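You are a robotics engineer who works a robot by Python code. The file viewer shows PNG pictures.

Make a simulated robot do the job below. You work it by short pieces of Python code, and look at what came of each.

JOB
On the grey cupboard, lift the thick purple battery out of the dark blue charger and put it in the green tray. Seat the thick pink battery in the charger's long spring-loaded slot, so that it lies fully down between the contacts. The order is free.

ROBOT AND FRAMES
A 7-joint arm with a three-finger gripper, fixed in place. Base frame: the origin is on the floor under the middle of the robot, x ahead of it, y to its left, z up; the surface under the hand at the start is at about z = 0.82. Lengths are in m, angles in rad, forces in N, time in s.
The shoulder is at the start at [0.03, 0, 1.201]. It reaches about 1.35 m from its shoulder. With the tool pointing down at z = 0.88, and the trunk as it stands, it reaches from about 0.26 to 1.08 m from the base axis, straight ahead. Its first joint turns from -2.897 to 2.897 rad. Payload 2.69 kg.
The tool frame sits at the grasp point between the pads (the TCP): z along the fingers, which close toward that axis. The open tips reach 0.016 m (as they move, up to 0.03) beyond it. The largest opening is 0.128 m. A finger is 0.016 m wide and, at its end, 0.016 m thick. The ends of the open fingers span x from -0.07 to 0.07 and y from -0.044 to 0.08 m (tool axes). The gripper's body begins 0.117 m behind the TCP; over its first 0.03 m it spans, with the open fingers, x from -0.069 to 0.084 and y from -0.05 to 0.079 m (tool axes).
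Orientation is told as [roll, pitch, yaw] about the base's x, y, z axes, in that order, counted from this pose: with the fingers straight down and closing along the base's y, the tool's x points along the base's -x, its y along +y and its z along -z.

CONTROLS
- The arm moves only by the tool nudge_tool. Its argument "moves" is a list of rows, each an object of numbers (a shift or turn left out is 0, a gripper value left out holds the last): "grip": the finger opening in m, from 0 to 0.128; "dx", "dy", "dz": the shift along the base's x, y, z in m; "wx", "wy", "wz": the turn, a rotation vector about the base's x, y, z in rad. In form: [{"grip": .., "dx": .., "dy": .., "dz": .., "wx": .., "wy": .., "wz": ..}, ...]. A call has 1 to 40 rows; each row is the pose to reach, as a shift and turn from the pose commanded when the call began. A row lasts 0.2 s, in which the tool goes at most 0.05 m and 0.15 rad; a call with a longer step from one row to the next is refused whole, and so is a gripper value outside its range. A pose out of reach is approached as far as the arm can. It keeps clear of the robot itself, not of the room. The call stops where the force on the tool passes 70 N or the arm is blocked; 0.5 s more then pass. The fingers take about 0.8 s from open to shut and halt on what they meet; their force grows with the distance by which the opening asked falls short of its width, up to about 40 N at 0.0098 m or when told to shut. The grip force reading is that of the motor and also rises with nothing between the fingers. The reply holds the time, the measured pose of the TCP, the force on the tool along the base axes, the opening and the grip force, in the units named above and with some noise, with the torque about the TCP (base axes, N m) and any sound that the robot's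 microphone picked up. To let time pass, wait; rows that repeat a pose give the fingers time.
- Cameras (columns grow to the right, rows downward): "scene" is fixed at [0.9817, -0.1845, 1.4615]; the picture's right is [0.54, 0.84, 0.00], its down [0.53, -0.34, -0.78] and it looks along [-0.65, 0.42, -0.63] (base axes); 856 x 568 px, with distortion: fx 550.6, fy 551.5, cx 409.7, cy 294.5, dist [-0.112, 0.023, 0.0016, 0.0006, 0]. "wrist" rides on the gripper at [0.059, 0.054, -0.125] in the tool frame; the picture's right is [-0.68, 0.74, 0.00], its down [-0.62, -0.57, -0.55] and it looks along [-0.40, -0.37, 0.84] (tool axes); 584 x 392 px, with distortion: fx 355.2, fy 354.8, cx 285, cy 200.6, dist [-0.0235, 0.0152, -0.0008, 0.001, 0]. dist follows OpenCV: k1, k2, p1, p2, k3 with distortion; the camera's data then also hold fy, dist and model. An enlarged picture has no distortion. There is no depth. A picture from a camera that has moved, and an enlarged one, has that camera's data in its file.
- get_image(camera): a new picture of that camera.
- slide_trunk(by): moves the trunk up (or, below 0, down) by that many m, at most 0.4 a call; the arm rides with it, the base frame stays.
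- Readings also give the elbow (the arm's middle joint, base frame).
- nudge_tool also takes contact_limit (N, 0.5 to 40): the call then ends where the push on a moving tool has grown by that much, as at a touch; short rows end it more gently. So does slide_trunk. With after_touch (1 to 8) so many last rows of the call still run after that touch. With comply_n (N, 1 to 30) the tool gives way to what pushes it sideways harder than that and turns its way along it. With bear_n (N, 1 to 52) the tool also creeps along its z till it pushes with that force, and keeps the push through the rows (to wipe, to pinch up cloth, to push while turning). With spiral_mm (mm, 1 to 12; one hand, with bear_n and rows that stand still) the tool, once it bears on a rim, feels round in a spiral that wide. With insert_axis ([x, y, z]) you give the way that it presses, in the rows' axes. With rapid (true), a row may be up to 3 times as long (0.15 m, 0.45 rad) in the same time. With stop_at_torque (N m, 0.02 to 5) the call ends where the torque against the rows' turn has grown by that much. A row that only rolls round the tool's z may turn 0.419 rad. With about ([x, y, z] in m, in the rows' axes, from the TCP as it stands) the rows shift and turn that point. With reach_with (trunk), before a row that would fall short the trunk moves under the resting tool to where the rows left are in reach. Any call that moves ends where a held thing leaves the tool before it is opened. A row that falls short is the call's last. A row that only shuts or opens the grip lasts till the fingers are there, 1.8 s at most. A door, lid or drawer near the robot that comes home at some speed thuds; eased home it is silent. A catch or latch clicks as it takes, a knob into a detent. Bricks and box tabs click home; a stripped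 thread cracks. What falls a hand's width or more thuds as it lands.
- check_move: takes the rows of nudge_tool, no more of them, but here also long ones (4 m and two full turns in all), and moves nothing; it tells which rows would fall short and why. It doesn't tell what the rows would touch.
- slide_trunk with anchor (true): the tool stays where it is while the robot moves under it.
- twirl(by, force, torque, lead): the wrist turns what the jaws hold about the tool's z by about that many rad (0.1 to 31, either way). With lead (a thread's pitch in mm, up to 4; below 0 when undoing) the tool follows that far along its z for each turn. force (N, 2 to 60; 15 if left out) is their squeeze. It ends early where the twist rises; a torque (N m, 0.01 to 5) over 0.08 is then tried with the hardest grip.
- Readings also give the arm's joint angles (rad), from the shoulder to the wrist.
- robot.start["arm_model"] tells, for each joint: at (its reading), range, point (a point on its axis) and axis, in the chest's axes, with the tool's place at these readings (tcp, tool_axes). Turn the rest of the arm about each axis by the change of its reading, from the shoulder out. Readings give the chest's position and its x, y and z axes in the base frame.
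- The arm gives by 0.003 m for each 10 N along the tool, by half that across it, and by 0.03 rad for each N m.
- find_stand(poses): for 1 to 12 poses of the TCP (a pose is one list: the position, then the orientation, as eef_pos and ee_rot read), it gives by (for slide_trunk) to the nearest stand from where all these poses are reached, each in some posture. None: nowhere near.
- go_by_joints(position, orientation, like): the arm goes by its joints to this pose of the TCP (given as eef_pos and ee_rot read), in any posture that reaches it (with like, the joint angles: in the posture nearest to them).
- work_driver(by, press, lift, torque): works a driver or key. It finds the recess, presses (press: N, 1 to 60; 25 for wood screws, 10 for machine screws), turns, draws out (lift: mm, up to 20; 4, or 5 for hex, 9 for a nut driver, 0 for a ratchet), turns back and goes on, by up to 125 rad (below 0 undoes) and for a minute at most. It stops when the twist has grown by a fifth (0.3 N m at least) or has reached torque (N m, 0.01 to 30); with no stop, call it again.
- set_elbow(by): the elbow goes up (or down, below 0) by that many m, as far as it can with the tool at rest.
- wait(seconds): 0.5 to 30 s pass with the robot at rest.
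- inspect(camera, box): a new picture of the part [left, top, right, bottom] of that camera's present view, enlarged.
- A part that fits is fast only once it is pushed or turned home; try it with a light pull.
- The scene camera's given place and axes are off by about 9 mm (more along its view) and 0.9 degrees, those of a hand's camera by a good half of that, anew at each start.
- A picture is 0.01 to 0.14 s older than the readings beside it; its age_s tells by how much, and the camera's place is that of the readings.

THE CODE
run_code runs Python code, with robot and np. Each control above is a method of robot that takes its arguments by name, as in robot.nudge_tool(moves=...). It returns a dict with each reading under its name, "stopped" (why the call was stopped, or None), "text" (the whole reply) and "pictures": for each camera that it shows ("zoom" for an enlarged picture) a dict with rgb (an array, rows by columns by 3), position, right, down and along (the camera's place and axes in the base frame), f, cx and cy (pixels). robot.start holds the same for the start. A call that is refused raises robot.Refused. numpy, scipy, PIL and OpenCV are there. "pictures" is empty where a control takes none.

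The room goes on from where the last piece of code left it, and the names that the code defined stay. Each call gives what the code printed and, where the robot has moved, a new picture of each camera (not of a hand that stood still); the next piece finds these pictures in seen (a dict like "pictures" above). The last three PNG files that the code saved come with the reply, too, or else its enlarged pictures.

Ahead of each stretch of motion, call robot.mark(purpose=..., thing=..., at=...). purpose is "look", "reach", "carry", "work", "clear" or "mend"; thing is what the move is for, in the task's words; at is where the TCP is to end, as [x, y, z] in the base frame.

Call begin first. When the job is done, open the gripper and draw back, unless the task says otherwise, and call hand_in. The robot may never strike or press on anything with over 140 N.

Request:
begin()

```text
The code runs in /workdir/runs/start0.
clock: 0.0
eef_pos: [0.2654, 0.5277, 1.1519]
ee_rot: [0.0, 0.002, 0.0]
wrist_force: [1.1, -1.6, -0.2]
moment: [0.05, -0.02, 0.02]
finger_gap: 0.128
grip_force: 0.0
joint angles: [-1.152, -0.031, 0.464, 1.798, 0.0, 0.911, 1.152]
elbow: [0.0903, 0.1355, 1.7096]
trunk travel left (down, up): [-0.148, 0.202]
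chest position: [0.0006, 0.0002, 1.2011]
chest axes: [[1.0, -0.0002, 0.0], [0.0002, 1.0, -0.0001], [0.0, 0.0001, 1.0]]
at 0 s; pictures: scene, wrist
```

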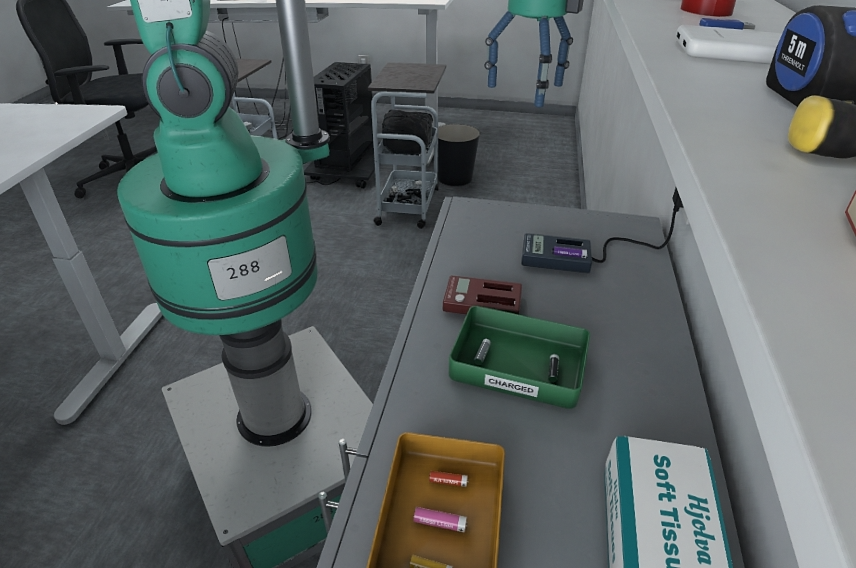

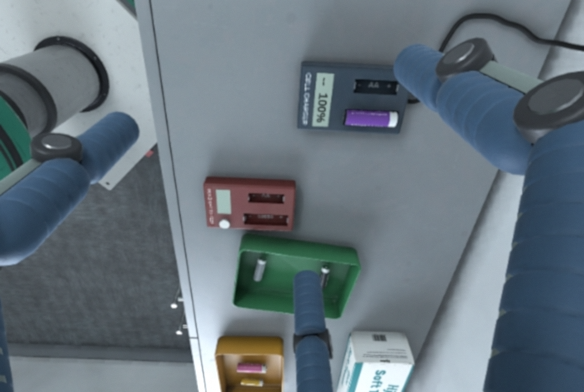

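```python
print(robot.start.keys())
for k,v in robot.start.items():
    if k!='pictures': print(k, v)
for c,p in robot.start['pictures'].items():
    print(c,{k:v for k,v in p.items() if k!='rgb'})
r1=robot.inspect(camera='scene',box=[500,215,620,295])
r2=robot.inspect(camera='wrist',box=[285,45,425,145])
r3=robot.inspect(camera='scene',box=[360,420,540,568])
print(r1['text'])
for r in (r1,r2,r3):
    print({k:(v if k!='rgb' else v.shape) for k,v in r['pictures']['zoom'].items()})
```

```text
dict_keys(['stopped', 'text', 'clock', 'eef_pos', 'ee_rot', 'wrist_force', 'moment', 'finger_gap', 'grip_force', 'joint angles', 'elbow', 'trunk travel left (down, up)', 'chest position', 'chest axes', 'pictures', 'arm_model'])
stopped None
text clock: 0.0
eef_pos: [0.2654, 0.5277, 1.1519]
ee_rot: [0.0, 0.002, 0.0]
wrist_force: [1.1, -1.6, -0.2]
moment: [0.05, -0.02, 0.02]
finger_gap: 0.128
grip_force: 0.0
joint angles: [-1.152, -0.031, 0.464, 1.798, 0.0, 0.911, 1.152]
elbow: [0.0903, 0.1355, 1.7096]
trunk travel left (down, up): [-0.148, 0.202]
chest position: [0.0006, 0.0002, 1.2011]
chest axes: [[1.0, -0.0002, 0.0], [0.0002, 1.0, -0.0001], [0.0, 0.0001, 1.0]]
clock 0.0
eef_pos [0.2654, 0.5277, 1.1519]
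ee_rot [0.0, 0.002, 0.0]
wrist_force [1.1, -1.6, -0.2]
moment [0.05, -0.02, 0.02]
finger_gap 0.128
grip_force 0.0
joint angles [-1.152, -0.031, 0.464, 1.798, 0.0, 0.911, 1.152]
elbow [0.0903, 0.1355, 1.7096]
trunk travel left (down, up) [-0.148, 0.202]
chest position [0.0006, 0.0002, 1.2011]
chest axes [[1.0, -0.0002, 0.0], [0.0002, 1.0, -0.0001], [0.0, 0.0001, 1.0]]
arm_model {'at': [-1.15122, -0.03124, 0.46408, 1.79717, 0.0, 0.91159, 1.15122], 'range': [[-2.86234, 2.86234], [-1.46608, 2.05949], [-0.45379, 1.65806], [0.03491, 2.56563], [-2.86234, 2.86234], [-2.00713, 2.00713], [-3.00197, 3.00197]], 'point': [[0.03, -0.0001, -0.1777], [0.03, -0.0001, 0.0003], [0.0264, -0.008, 0.2757], [0.0902, 0.1348, 0.5071], [0.1538, 0.2775, 0.443], [0.2653, 0.5273, 0.2311], [0.2653, 0.5273, 0.1611]], 'axis': [[0.0, 0.0001, -1.0], [-0.9132, 0.4074, 0.0], [-0.9132, 0.4074, 0.0], [-0.9132, 0.4074, 0.0], [0.3221, 0.722, -0.6124], [-0.9132, 0.4074, 0.0], [0.0001, 0.0001, -1.0]], 'slides': [False, False, False, False, False, False, False], 'tcp': [0.2653, 0.5274, -0.0489], 'tool_axes': [[-1.0, 0.0001, -0.0001], [0.0001, 1.0, 0.0001], [0.0001, 0.0001, -1.0]]}
scene {'position': array([ 0.9817, -0.1845,  1.4615]), 'right': array([0.5377, 0.8432, 0.    ]), 'down': array([ 0.532 , -0.3392, -0.7759]), 'along': array([-0.6542,  0.4172, -0.6309]), 'f': 550.6, 'cx': 409.7, 'cy': 294.5, 'fy': 551.5, 'dist': array([-0.112 ,  0.023 ,  0.0016,  0.0006,  0.    ]), 'model': 'radial', 'age_s': 0.107}
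wrist {'position': array([0.2074, 0.5807, 1.2761]), 'right': array([ 0.6771,  0.7359, -0.0011]), 'down': array([ 0.6161, -0.566 ,  0.5477]), 'along': array([ 0.4025, -0.3715, -0.8367]), 'f': 355.2, 'cx': 285.0, 'cy': 200.6, 'fy': 354.8, 'dist': array([-0.0235,  0.0152, -0.0008,  0.001 ,  0.    ]), 'model': 'radial', 'age_s': 0.101}
6.92 times; it has an f, cx and cy of its own
{'position': array([ 0.9817, -0.1845,  1.4615]), 'right': array([0.5377, 0.8432, 0.    ]), 'down': array([ 0.532 , -0.3392, -0.7759]), 'along': array([-0.6542,  0.4172, -0.6309]), 'f': 3810.6, 'cx': -626.7, 'cy': 563.1, 'age_s': 0.107, 'rgb': (569, 856, 3)}
{'position': array([0.2074, 0.5807, 1.2761]), 'right': array([ 0.6771,  0.7359, -0.0011]), 'down': array([ 0.6161, -0.566 ,  0.5477]), 'along': array([ 0.4025, -0.3715, -0.8367]), 'f': 1380.4, 'cx': 19.0, 'cy': 607.7, 'age_s': 0.101, 'rgb': (391, 584, 3)}
{'position': array([ 0.9817, -0.1845,  1.4615]), 'right': array([0.5377, 0.8432, 0.    ]), 'down': array([ 0.532 , -0.3392, -0.7759]), 'along': array([-0.6542,  0.4172, -0.6309]), 'f': 2009.0, 'cx': 275.9, 'cy': -459.6, 'age_s': 0.107, 'rgb': (569, 856, 3)}
at 0 s; pictures: 002_zoom.png, 003_zoom.png, 004_zoom.png
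```

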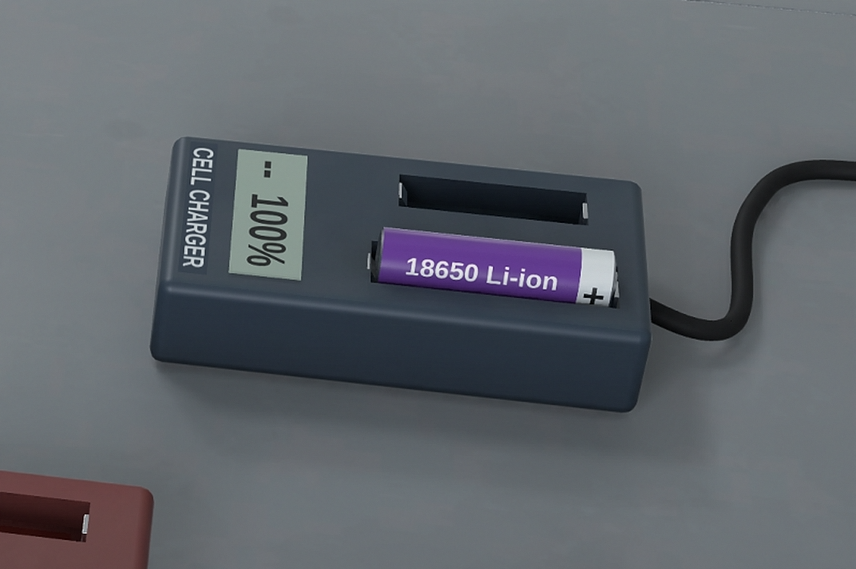

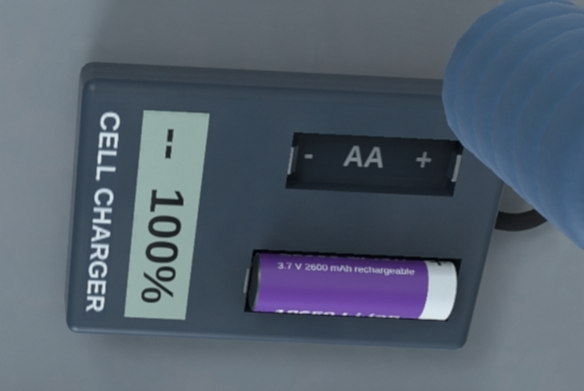

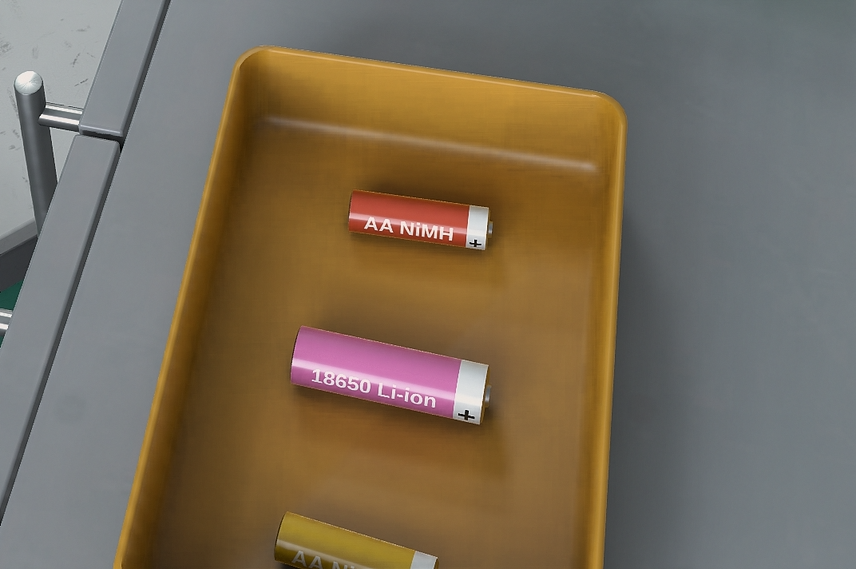

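```python
import cv2
from PIL import Image
from scipy.spatial.transform import Rotation as Rot
def ray(p,u,v):
    if 'dist' in p and p.get('dist') is not None:
        K=np.array([[p['f'],0,p['cx']],[0,p.get('fy',p['f']),p['cy']],[0,0,1]])
        x,y=cv2.undistortPoints(np.array([[[u,v]]],float),K,np.array(p['dist'],float))[0,0]
    else:
        x,y=(u-p['cx'])/p['f'],(v-p['cy'])/p['f']
    d=np.array(p['right'])*x+np.array(p['down'])*y+np.array(p['along'])
    return np.array(p['position'],float),d/np.linalg.norm(d)
def onz(p,u,v,z):
    o,d=ray(p,u,v); return o+d*(z-o[2])/d[2]
def tri(*obs):
    A=np.zeros((3,3));b=np.zeros(3);rs=[]
    for p,u,v in obs:
        o,d=ray(p,u,v);M=np.eye(3)-np.outer(d,d);A+=M;b+=M@o;rs.append((o,M))
    X=np.linalg.solve(A,b)
    return X,[float(np.linalg.norm(M@(X-o))) for o,M in rs]
def proj(p,X):
    d=np.array(X,float)-p['position'];x,y,z=d@p['right'],d@p['down'],d@p['along']
    if 'dist' in p:
        K=np.array([[p['f'],0,p['cx']],[0,p.get('fy',p['f']),p['cy']],[0,0,1]])
        return cv2.projectPoints(np.array([[x,y,z]]),np.zeros(3),np.zeros(3),K,np.array(p['dist'],float))[0][0,0]
    return np.array([p['cx']+p['f']*x/z,p['cy']+p['f']*y/z])
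np.set_printoptions(precision=4,suppress=True)
S1=r1['pictures']['zoom'];W1=r2['pictures']['zoom'];S3=r3['pictures']['zoom']
for n,a,b in [('lcd tl',(238,149),(144,110)),('lcd tr',(307.5,155),(210,113)),('lcd br',(301,280),(187,319)),('lcd bl',(229,273),(124.5,317)),('AA tl',(400,174),(293,132)),('AA bl',(398.5,206),(286,188)),('AA br',(587,225),(455,195))]:
    print(n,tri((S1,*a),(W1,*b)))
a=robot.inspect(camera='scene',box=[545,235,600,270])
b=robot.inspect(camera='wrist',box=[335,95,410,140])
c=robot.inspect(camera='scene',box=[460,0,600,120])
S4=a['pictures']['zoom'];W2=b['pictures']['zoom'];S5=c['pictures']['zoom']
```

```text
lcd tl (array([0.3118, 0.5417, 0.8433]), [0.004512343302609051, 0.004512343302608943])
lcd tr (array([0.3259, 0.556 , 0.8438]), [0.004578504939216578, 0.004578504939216661])
lcd br (array([0.3726, 0.5095, 0.8437]), [0.00458633616831783, 0.004586336168317731])
lcd bl (array([0.3584, 0.495 , 0.8435]), [0.004887677755001655, 0.004887677755001789])
AA tl (array([0.3479, 0.5714, 0.8435]), [0.004967783765585123, 0.004967783765585031])
AA bl (array([0.3601, 0.5594, 0.8435]), [0.00466864973183538, 0.00466864973183566])
AA br (array([0.3976, 0.597 , 0.8439]), [0.0046110513539823, 0.004611051353982313])
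at 0 s; pictures: 005_zoom.png, 006_zoom.png, 007_zoom.png
```

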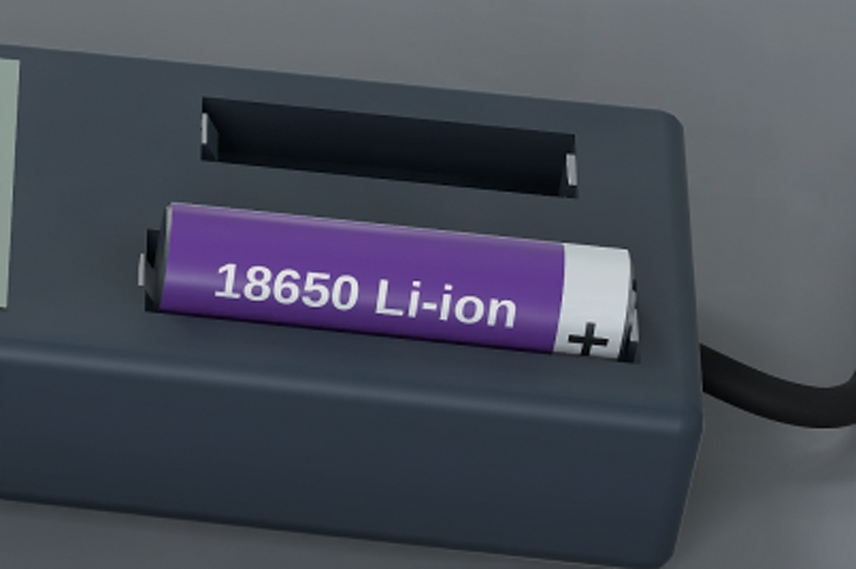

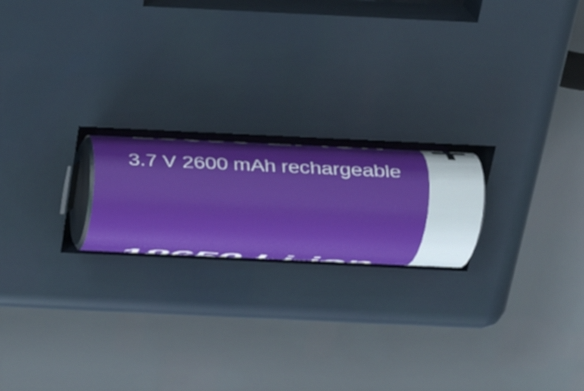

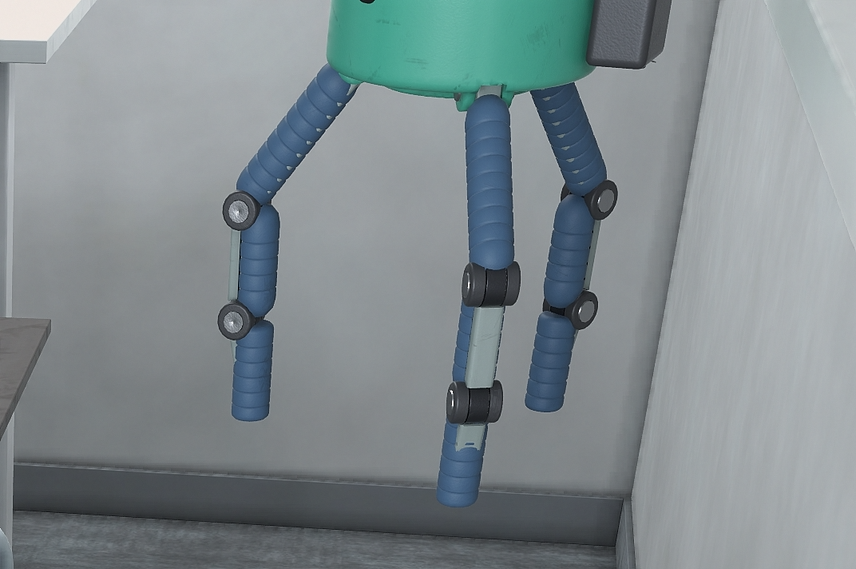

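```python
zt=0.8435
for n,p,pts in [('scene',S4,[(148,229),(144,311),(640,363),(638,281)]),('wrist',W2,[(79,127),(61,252),(468,270),(496,146)])]:
    P=np.array([onz(p,*q,zt) for q in pts]);print(n);print(P, P.mean(0), np.linalg.norm(np.diff(np.r_[P,P[:1]],axis=0),axis=1))
    d=P[2]-P[1];print(np.degrees(np.arctan2(d[1],d[0])))
    if n=='scene': Ps=P
# height of battery axis from scene silhouette
ax=(Ps[2]-Ps[1]);ax/=np.linalg.norm(ax)
c0=(Ps[0]+Ps[1])/2
for q in [(180,203.5),(400,225.5),(620,248)]:
    o,d=ray(S4,*q);n=np.cross(ax,d);n/=np.linalg.norm(n)
    if n[2]<0:n=-n
    # axis point c0+[0,0,h]: n.(o-c)=R
    for R in(0.009,0.0092): print(R,(n@(o-c0)-R)/n[2])
# charger bottom corner
print('near face top/bottom',onz(S1,165,287,zt),onz(S1,152,358,0.82),onz(S1,152,358,0.815))
Sc=robot.start['pictures']['scene'];Wc=robot.start['pictures']['wrist']
print('table far corners',onz(Sc,447,197,0.818),onz(Sc,659,218,0.818),onz(Sc,738,560,0.818),onz(Sc,322,565,0.818))
print('green rim',[onz(Sc,*q,0.855) for q in [(470,306),(590,329),(581,392),(449,360)]])
print('pink',onz(S3,297,355,0.83),onz(S3,486,394,0.83))
a=robot.inspect(camera='scene',box=[435,295,605,415])
b=robot.inspect(camera='wrist',box=[195,165,385,330])
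c=robot.inspect(camera='wrist',box=[205,330,300,392])
S6=a['pictures']['zoom'];W3=b['pictures']['zoom'];W4=c['pictures']['zoom']
```

```text
scene
[[0.3713 0.5446 0.8435]
 [0.3861 0.5295 0.8435]
 [0.4331 0.5794 0.8435]
 [0.4186 0.5943 0.8435]] [0.4023 0.562  0.8435] [0.0212 0.0685 0.0208 0.0687]
46.72772204047098
wrist
[[0.3653 0.5366 0.8435]
 [0.3801 0.5216 0.8435]
 [0.428  0.5692 0.8435]
 [0.4132 0.5841 0.8435]] [0.3967 0.5529 0.8435] [0.021  0.0676 0.021  0.0675]
44.76343527653527
0.009 0.001034206283165526
0.0092 0.0007957425485244332
0.009 0.0011359830633912709
0.0092 0.0008975311393298105
0.009 0.0011533793392318862
0.0092 0.000914929433764854
near face top/bottom [0.3569 0.479  0.8435] [0.3578 0.4773 0.82  ] [0.353  0.4824 0.815 ]
table far corners [0.0523 0.5135 0.818 ] [0.3874 0.8757 0.818 ] [0.9565 0.3031 0.818 ] [ 0.6832 -0.1166  0.818 ]
green rim [array([0.4342, 0.2866, 0.855 ]), array([0.587 , 0.4178, 0.855 ]), array([0.6748, 0.3058, 0.855 ]), array([0.5184, 0.1821, 0.855 ])]
pink [0.6926 0.0082 0.83  ] [0.7372 0.053  0.83  ]
at 0 s; pictures: 008_zoom.png, 009_zoom.png, 010_zoom.png
```

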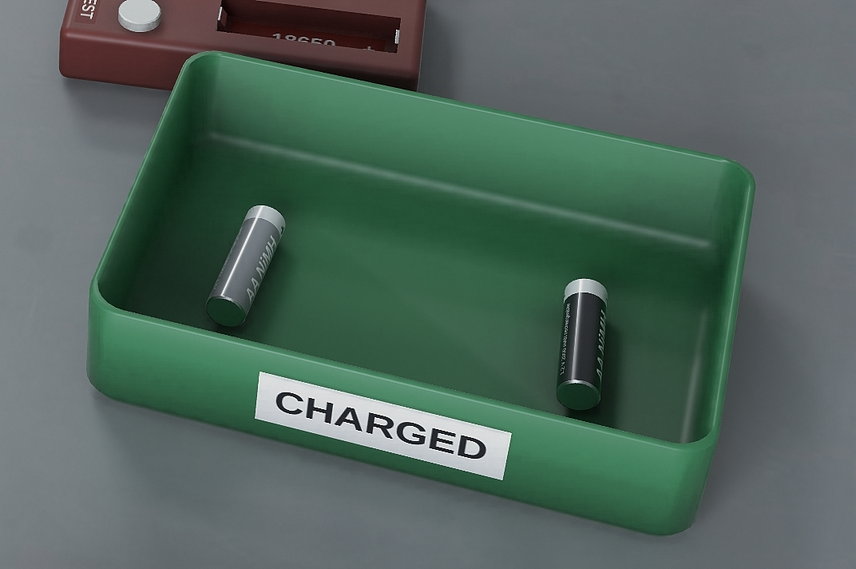

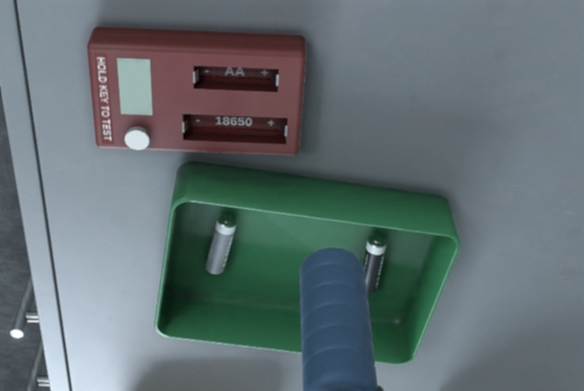

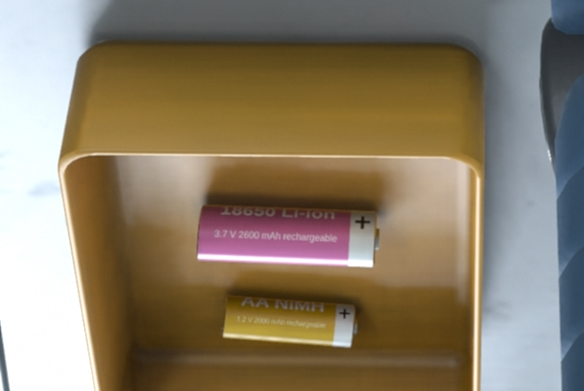

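```python
def zoom(cam,box):
    r=robot.inspect(camera=cam,box=[int(x) for x in box]);return r['pictures']['zoom']
W5=zoom('wrist',[195,170,305,240])
S7=zoom('scene',[435,268,530,325])
W6=zoom('wrist',[295,60,405,135])
g=robot.get_image(camera='wrist');print(g['text'],g.keys())
```

```text
taken dict_keys(['stopped', 'text', 'taken', 'pictures'])
at 0 s; pictures: 011_zoom.png, 012_zoom.png, 013_zoom.png
```

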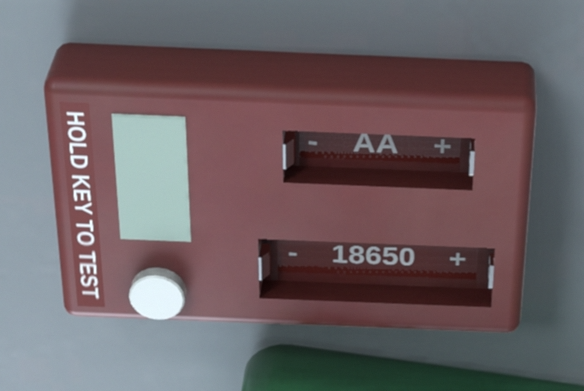

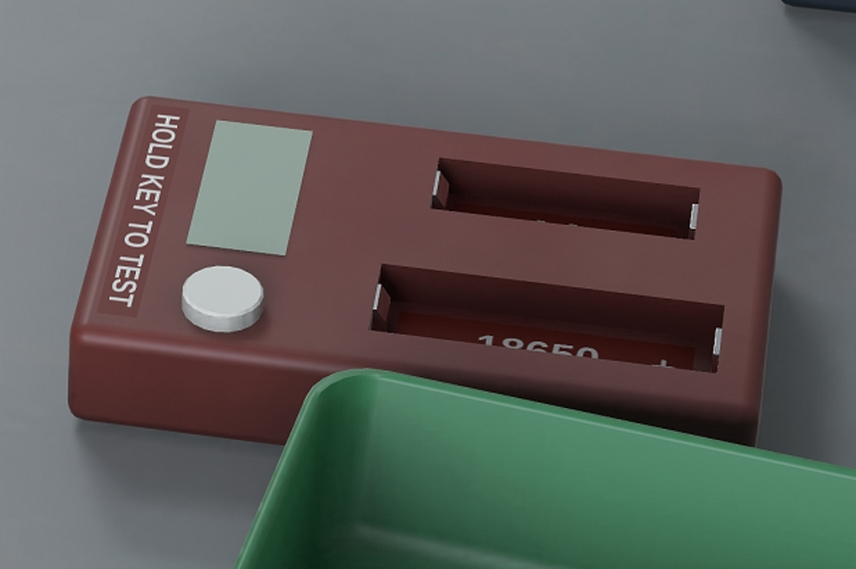

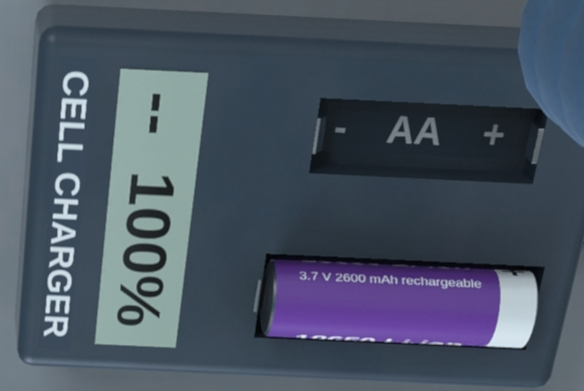

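```python
Wf0=[zoom('wrist',b) for b in ([70,95,170,165],[265,255,355,315],[375,30,480,110])]
R0=np.diag([-1.,1,-1])
def Rof(rpy): return Rot.from_euler('xyz',rpy).as_matrix()@R0
cmd={'p':np.array([0.2654,0.5277,1.1519]),'R':Rof([0,0,0]),'g':0.128}
log=[]
def show(r):
    print({k:r.get(k) for k in ('stopped','clock','eef_pos','ee_rot','wrist_force','moment','finger_gap','grip_force')})
    for l in r['text'].split('\n'):
        if not l.split(':')[0] in ('clock','eef_pos','ee_rot','wrist_force','moment','finger_gap','grip_force','joint angles','elbow','trunk travel left (down, up)','chest position','chest axes'): print('   >',l)
def mkrows(P,Rs,G):
    rows=[]
    for p,R,g in zip(P,Rs,G):
        d=p-cmd['p'];w=Rot.from_matrix(R@cmd['R'].T).as_rotvec()
        row=dict(dx=float(d[0]),dy=float(d[1]),dz=float(d[2]),wx=float(w[0]),wy=float(w[1]),wz=float(w[2]))
        if g is not None: row['grip']=float(g)
        rows.append(row)
    return rows
def plan(p,R=None,g=None,via=(),step=0.035,n=None,gspan=(0,1),rspan=(0,1)):
    # Bezier path from commanded pose with control points via, eased
    from math import comb
    C=np.array([cmd['p'],*via,p],float);m=len(C)-1
    t=np.linspace(0,1,400);B=sum(comb(m,i)*(t**i*(1-t)**(m-i))[:,None]*C[i] for i in range(m+1))
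    s=np.r_[0,np.cumsum(np.linalg.norm(np.diff(B,axis=0),axis=1))];L=s[-1]
    R=cmd['R'] if R is None else R
    w=Rot.from_matrix(R@cmd['R'].T).as_rotvec()
    if n is None: n=int(max(2,np.ceil(1.5*L/step),np.ceil(1.5*np.linalg.norm(w)/0.12/(rspan[1]-rspan[0]))))
    u=np.arange(1,n+1)/n;e=3*u**2-2*u**3
    P=np.array([np.interp(e*L,s,B[:,k]) for k in range(3)]).T if L>1e-9 else np.tile(C[-1],(n,1))
    cl=lambda x,sp:np.clip((x-sp[0])/(sp[1]-sp[0]),0,1)
    Rs=[Rot.from_rotvec(w*cl(x,rspan)).as_matrix()@cmd['R'] for x in e]
    G=[None]*n if g is None else [cmd['g']+(g-cmd['g'])*cl(x,gspan) for x in u]
    return P,Rs,G
def run(P,Rs,G,**kw):
    r=robot.nudge_tool(moves=mkrows(P,Rs,G),**kw);log.append(r);show(r)
    if r['stopped'] or any(k in kw for k in('bear_n','comply_n')):
        cmd['p']=np.array(r['eef_pos']);cmd['R']=Rof(r['ee_rot'])
    else:
        cmd['p']=np.array(P[-1]);cmd['R']=Rs[-1]
    gs=[g for g in G if g is not None]
    if gs: cmd['g']=gs[-1]
    return r
yaw=np.radians(45);u_=np.array([np.cos(yaw),np.sin(yaw),0]);v_=np.array([-np.sin(yaw),np.cos(yaw),0]);ez=np.array([0,0,1.])
tgt=np.array([0.398,0.5555,0.925])-0.0057*v_
pl=plan(tgt,Rof([0,0,yaw]),0.046,via=[tgt+[0,0,0.14]],step=0.04,gspan=(0,0.8))
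print(robot.check_move(moves=mkrows(*pl))['text'])
robot.mark(purpose='reach',thing='thick purple battery',at=[float(tgt[0]),float(tgt[1]),0.874])
rA=run(*pl)
print(rA['pictures'].keys())
```

```text
every row is in reach
{'stopped': 'stopped in row 6: the arm was blocked (hand on something outside); the commanded pose is now the measured one', 'clock': 2.4, 'eef_pos': [0.3256, 0.5313, 1.0944], 'ee_rot': [0.001, 0.012, 0.267], 'wrist_force': [0.6, 0.3, 1.0], 'moment': [0.02, 0.01, -0.03], 'finger_gap': 0.072, 'grip_force': 0.0}
   > joints allow a turn about the tool's z of: [2.094, -3.665]
   > the wrist leant on something, up to 45 N
   > stops so far: 1
   > stopped in row 6: the arm was blocked (hand on something outside); the commanded pose is now the measured one
dict_keys([])
at 2 s; pictures: scene, wrist, 015_zoom.png, 016_zoom.png, 017_zoom.png
```

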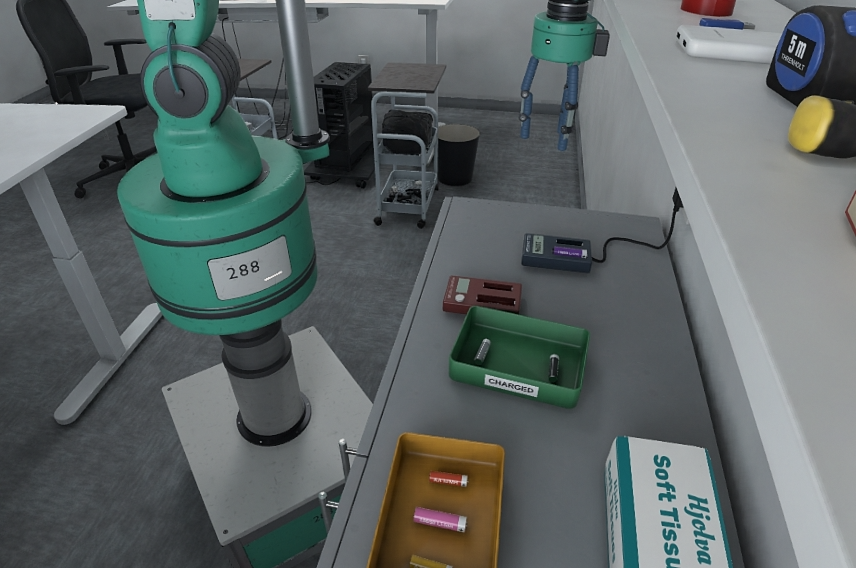

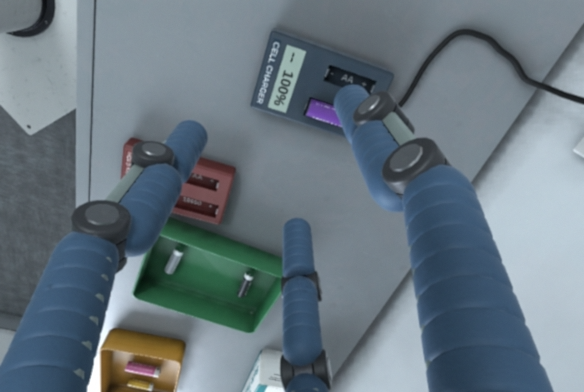

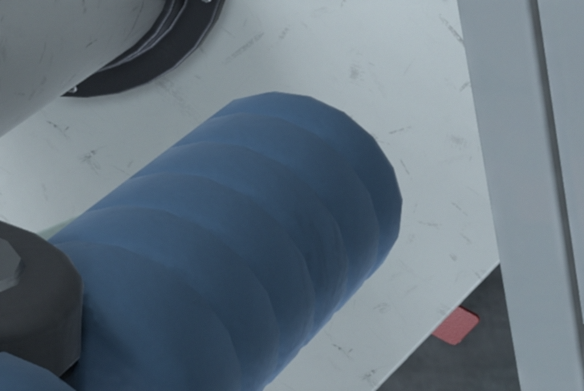

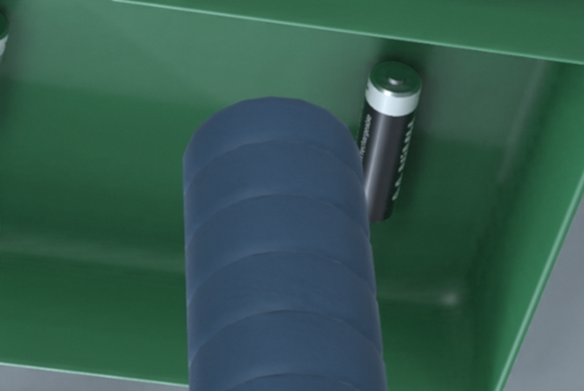

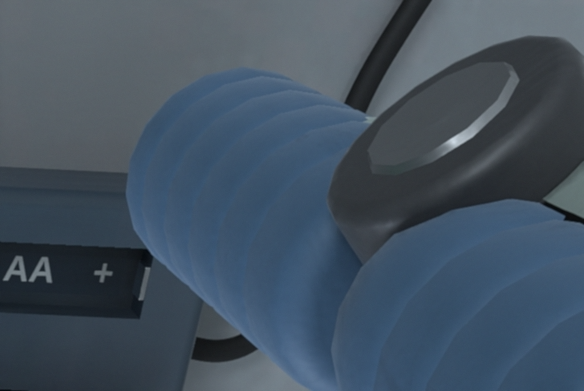

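```python
print(rA['text'])
seenA=seen
Z1=zoom('scene',[490,0,730,160])
Z2=zoom('scene',[640,0,856,170])
Z3=zoom('scene',[600,150,856,568])
print('cam u',Sc['position']@u_, 'tcp u',np.array(rA['eef_pos'])@u_)
for z in (1.2,1.25,1.28,1.3,1.32,1.35):
    print(z,[ (round(onz(Sc,*q,z)@u_,3),round(onz(Sc,*q,z)@v_,3)) for q in [(607,0),(700,190),(856,510)]])
```

```text
clock: 2.4
eef_pos: [0.3256, 0.5313, 1.0944]
ee_rot: [0.001, 0.012, 0.267]
wrist_force: [0.6, 0.3, 1.0]
moment: [0.02, 0.01, -0.03]
finger_gap: 0.072
grip_force: 0.0
joint angles: [-1.058, 0.065, 0.499, 1.747, 0.012, 0.836, 0.78]
elbow: [0.1315, 0.1767, 1.6855]
joints allow a turn about the tool's z of: [2.094, -3.665]
the wrist leant on something, up to 45 N
trunk travel left (down, up): [-0.148, 0.202]
chest position: [0.0006, 0.0002, 1.2011]
chest axes: [[1.0, -0.0002, 0.0], [0.0002, 1.0, -0.0001], [0.0, 0.0001, 1.0]]
stops so far: 1
stopped in row 6: the arm was blocked (hand on something outside); the commanded pose is now the measured one
cam u 0.5637055259619157 tcp u 0.6059198007987525
1.2 [(np.float64(0.728), np.float64(0.762)), (np.float64(0.749), np.float64(-0.279)), (np.float64(0.769), np.float64(-0.638))]
1.25 [(np.float64(0.697), np.float64(0.459)), (np.float64(0.714), np.float64(-0.384)), (np.float64(0.73), np.float64(-0.673))]
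1.28 [(np.float64(0.678), np.float64(0.277)), (np.float64(0.692), np.float64(-0.446)), (np.float64(0.706), np.float64(-0.695))]
1.3 [(np.float64(0.665), np.float64(0.155)), (np.float64(0.678), np.float64(-0.488)), (np.float64(0.69), np.float64(-0.709))]
1.32 [(np.float64(0.653), np.float64(0.034)), (np.float64(0.664), np.float64(-0.53)), (np.float64(0.675), np.float64(-0.723))]
1.35 [(np.float64(0.634), np.float64(-0.148)), (np.float64(0.643), np.float64(-0.592)), (np.float64(0.651), np.float64(-0.745))]
at 2 s; pictures: 021_zoom.png, 022_zoom.png, 023_zoom.png
```

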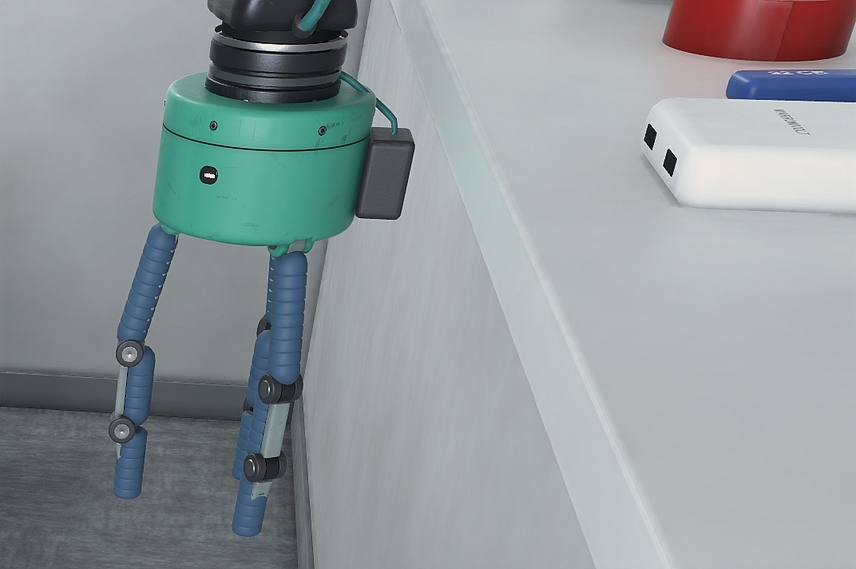

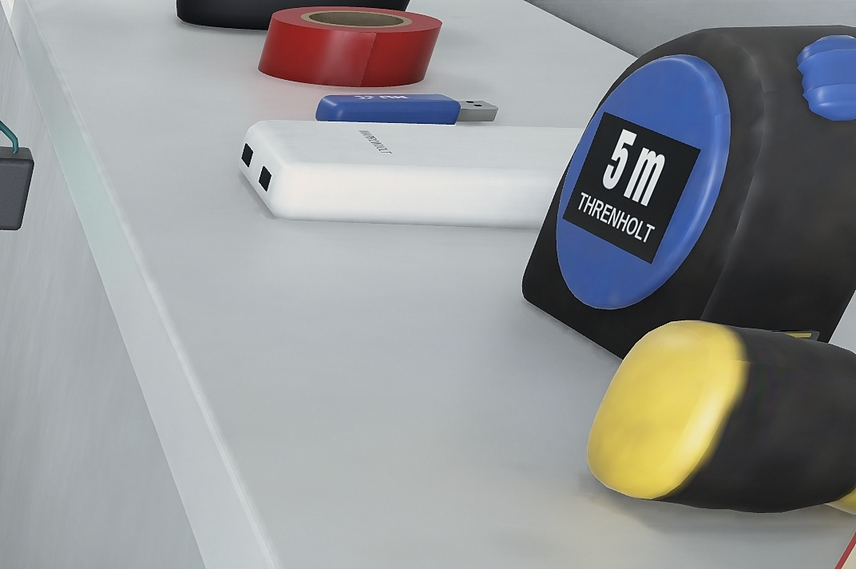

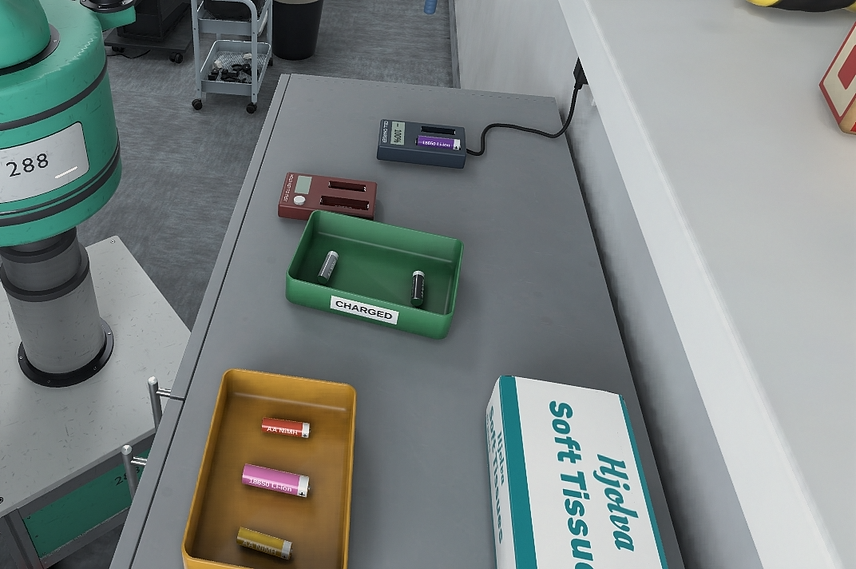

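```python
def slope(p,a,b):
    # plane through camera and picture line -> horizontal direction and cross-section slope
    o,d1=ray(p,*a);o,d2=ray(p,*b);n=np.cross(d1,d2);n/=np.linalg.norm(n)
    h=np.cross(n,ez);h/=np.linalg.norm(h)
    return round(np.degrees(np.arctan2(h[1],h[0]))%180,2),[round(float(d@u_/-d[2]),4) for d in (d1,d2)],[round(float(d@v_/-d[2]),3) for d in (d1,d2)]
print('back top',slope(Z2,(524,0),(636,55)))
print('front top',slope(Z2,(14,0),(278,568)))
print('front bottom',slope(Z2,(18,60),(206,568)))
print('front bottom Z3',slope(Z3,(559,0),(760,568)))
print('table back',slope(Z3,(556,98),(682,568)))
print('table front',slope(Z3,(279,76),(113,568)))
print('skirting',[onz(Z1,*q,0)@u_ for q in [(291,420),(299,568)]])
WA=seenA['wrist'];print({k:v for k,v in WA.items() if k!='rgb'})
Z4=zoom('wrist',[400,0,584,260])
Z5=zoom('scene',[560,0,680,80])
Z6=zoom('scene',[630,170,720,260])
d=np.abs(seenA['scene']['rgb'].astype(float)-Sc['rgb']).mean(2)
print('diff on shelf',cv2.blur(d,(5,5))[:260,670:].max())
```

```text
back top (np.float64(136.57), [2.5257, 2.5553], [7.539, 6.46])
front top (np.float64(135.88), [0.6416, 0.716], [7.123, 2.255])
front bottom (np.float64(135.49), [0.5844, 0.6163], [5.94, 2.233])
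front bottom Z3 (np.float64(135.06), [0.6176, 0.6197], [2.529, 0.558])
table back (np.float64(134.96), [0.515, 0.5141], [1.818, 0.535])
table front (np.float64(135.35), [-0.2652, -0.2566], [1.773, 0.364])
skirting [np.float64(0.9037004012532974), np.float64(0.9061526876765639)]
{'position': array([0.2564, 0.5651, 1.2211]), 'right': array([ 0.457 ,  0.8894, -0.0055]), 'down': array([ 0.7503, -0.3821,  0.5396]), 'along': array([ 0.4778, -0.2508, -0.8419]), 'f': 355.2, 'cx': 285.0, 'cy': 200.6, 'fy': 354.8, 'dist': array([-0.0235,  0.0152, -0.0008,  0.001 ,  0.    ]), 'model': 'radial', 'age_s': 0.091}
diff on shelf 3.1066666666666665
at 2 s; pictures: 024_zoom.png, 025_zoom.png, 026_zoom.png
```

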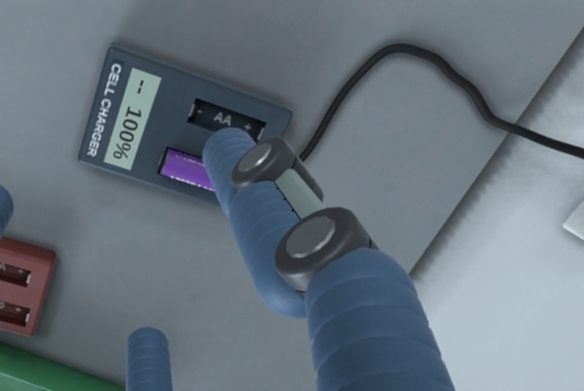

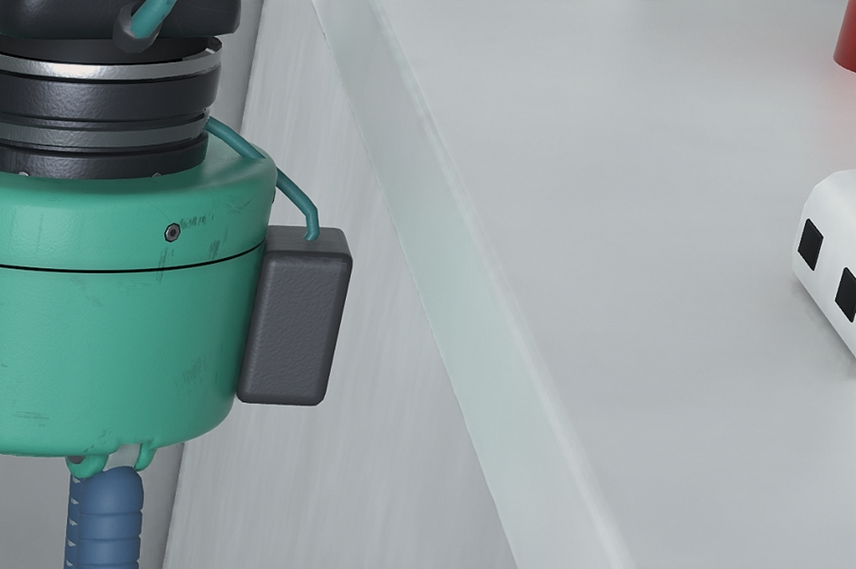

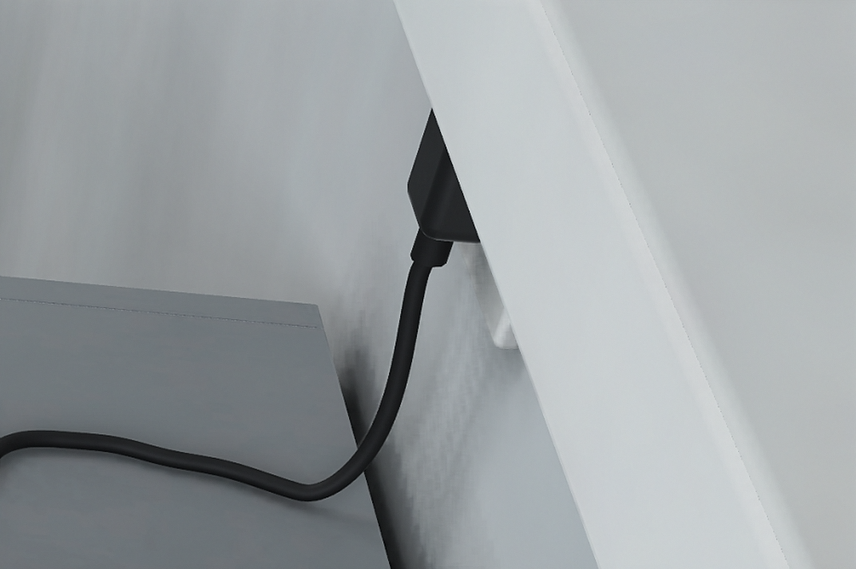

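```python
WA1=zoom('wrist',[245,25,385,130])
robot.mark(purpose='mend',thing='clear the wrist from the wall shelf',at=[float(x) for x in cmd['p']-0.04*u_])
cmd['g']=0.072
rB=run(*plan(cmd['p']-0.04*u_,Rof([0,0,0.5]),0.046,n=4))
if not rB['stopped']:
    robot.mark(purpose='reach',thing='thick purple battery',at=[float(tgt[0]),float(tgt[1]),0.874])
    rB=robot.slide_trunk(by=-0.14);print(rB['text'])
    cmd['p']=cmd['p']-0.14*ez
```

```text
{'stopped': None, 'clock': 3.6, 'eef_pos': [0.2979, 0.5017, 1.0943], 'ee_rot': [0.001, -0.006, 0.499], 'wrist_force': [-0.1, -0.3, 0.0], 'moment': [0.03, 0.01, -0.01], 'finger_gap': 0.0455, 'grip_force': 0.1}
   > joints allow a turn about the tool's z of: [2.443, -3.491]
   > stops so far: 1
clock: 5.9
eef_pos: [0.2975, 0.5032, 0.9554]
ee_rot: [0.0, -0.003, 0.497]
wrist_force: [-0.2, 0.1, -0.2]
moment: [-0.01, 0.03, -0.01]
finger_gap: 0.0455
grip_force: 0.0
joint angles: [-1.082, -0.012, 0.527, 1.822, -0.002, 0.801, 0.586]
elbow: [0.1116, 0.1517, 1.5553]
trunk travel left (down, up): [-0.008, 0.342]
chest position: [0.0003, 0.0003, 1.0614]
chest axes: [[1.0, -0.0002, -0.0001], [0.0002, 1.0, -0.0002], [0.0001, 0.0002, 1.0]]
stops so far: 1
at 6 s; pictures: scene, wrist, 027_zoom.png
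```

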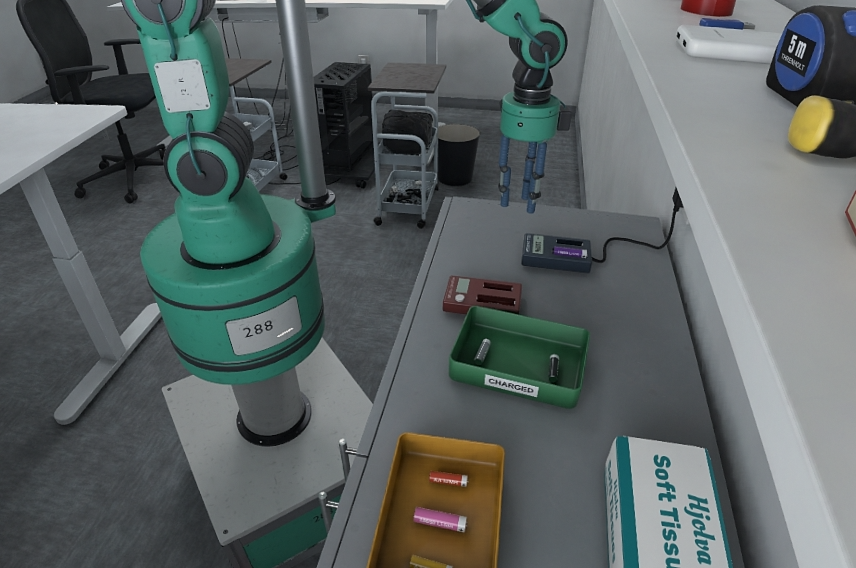

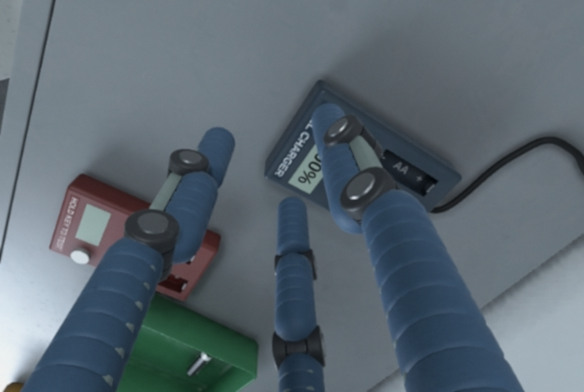

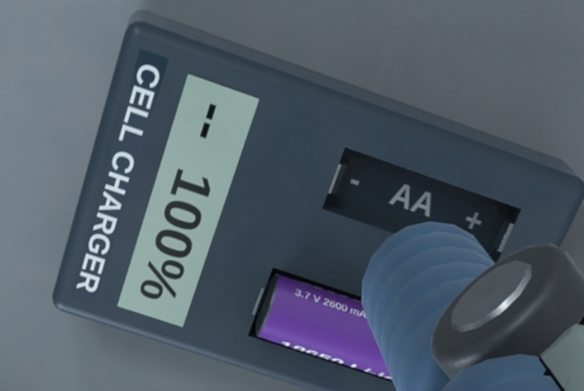

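```python
seenB=seen
SB1=zoom('scene',[440,0,620,140])
SB2=zoom('scene',[470,130,570,220])
WB1=zoom('wrist',[40,165,190,280])
pB=np.array(rB['eef_pos'])
for h in (0,-0.03,0.117,0.21,0.28):
    X=pB+h*ez;print(h,proj(SB1,X),proj(SB2,X),'mm/px',1000*((X-SB1['position'])@SB1['along'])/SB1['f'])
```

```text
0 [372.1788 749.4891] [420.0862 371.6001] mm/px 0.518301480424946
-0.03 [364.9629 800.571 ] [408.1576 456.044 ] mm/px 0.5276104515050168
0.117 [402.9839 531.4164] [471.0105  11.1023] mm/px 0.4819964932126697
0.21 [430.9912 333.1497] [ 517.3096 -316.654 ] mm/px 0.45313868286445014
0.28 [454.5435 166.4209] [ 556.244  -592.2748] mm/px 0.4314177503442848
at 6 s; pictures: 031_zoom.png, 032_zoom.png, 033_zoom.png
```

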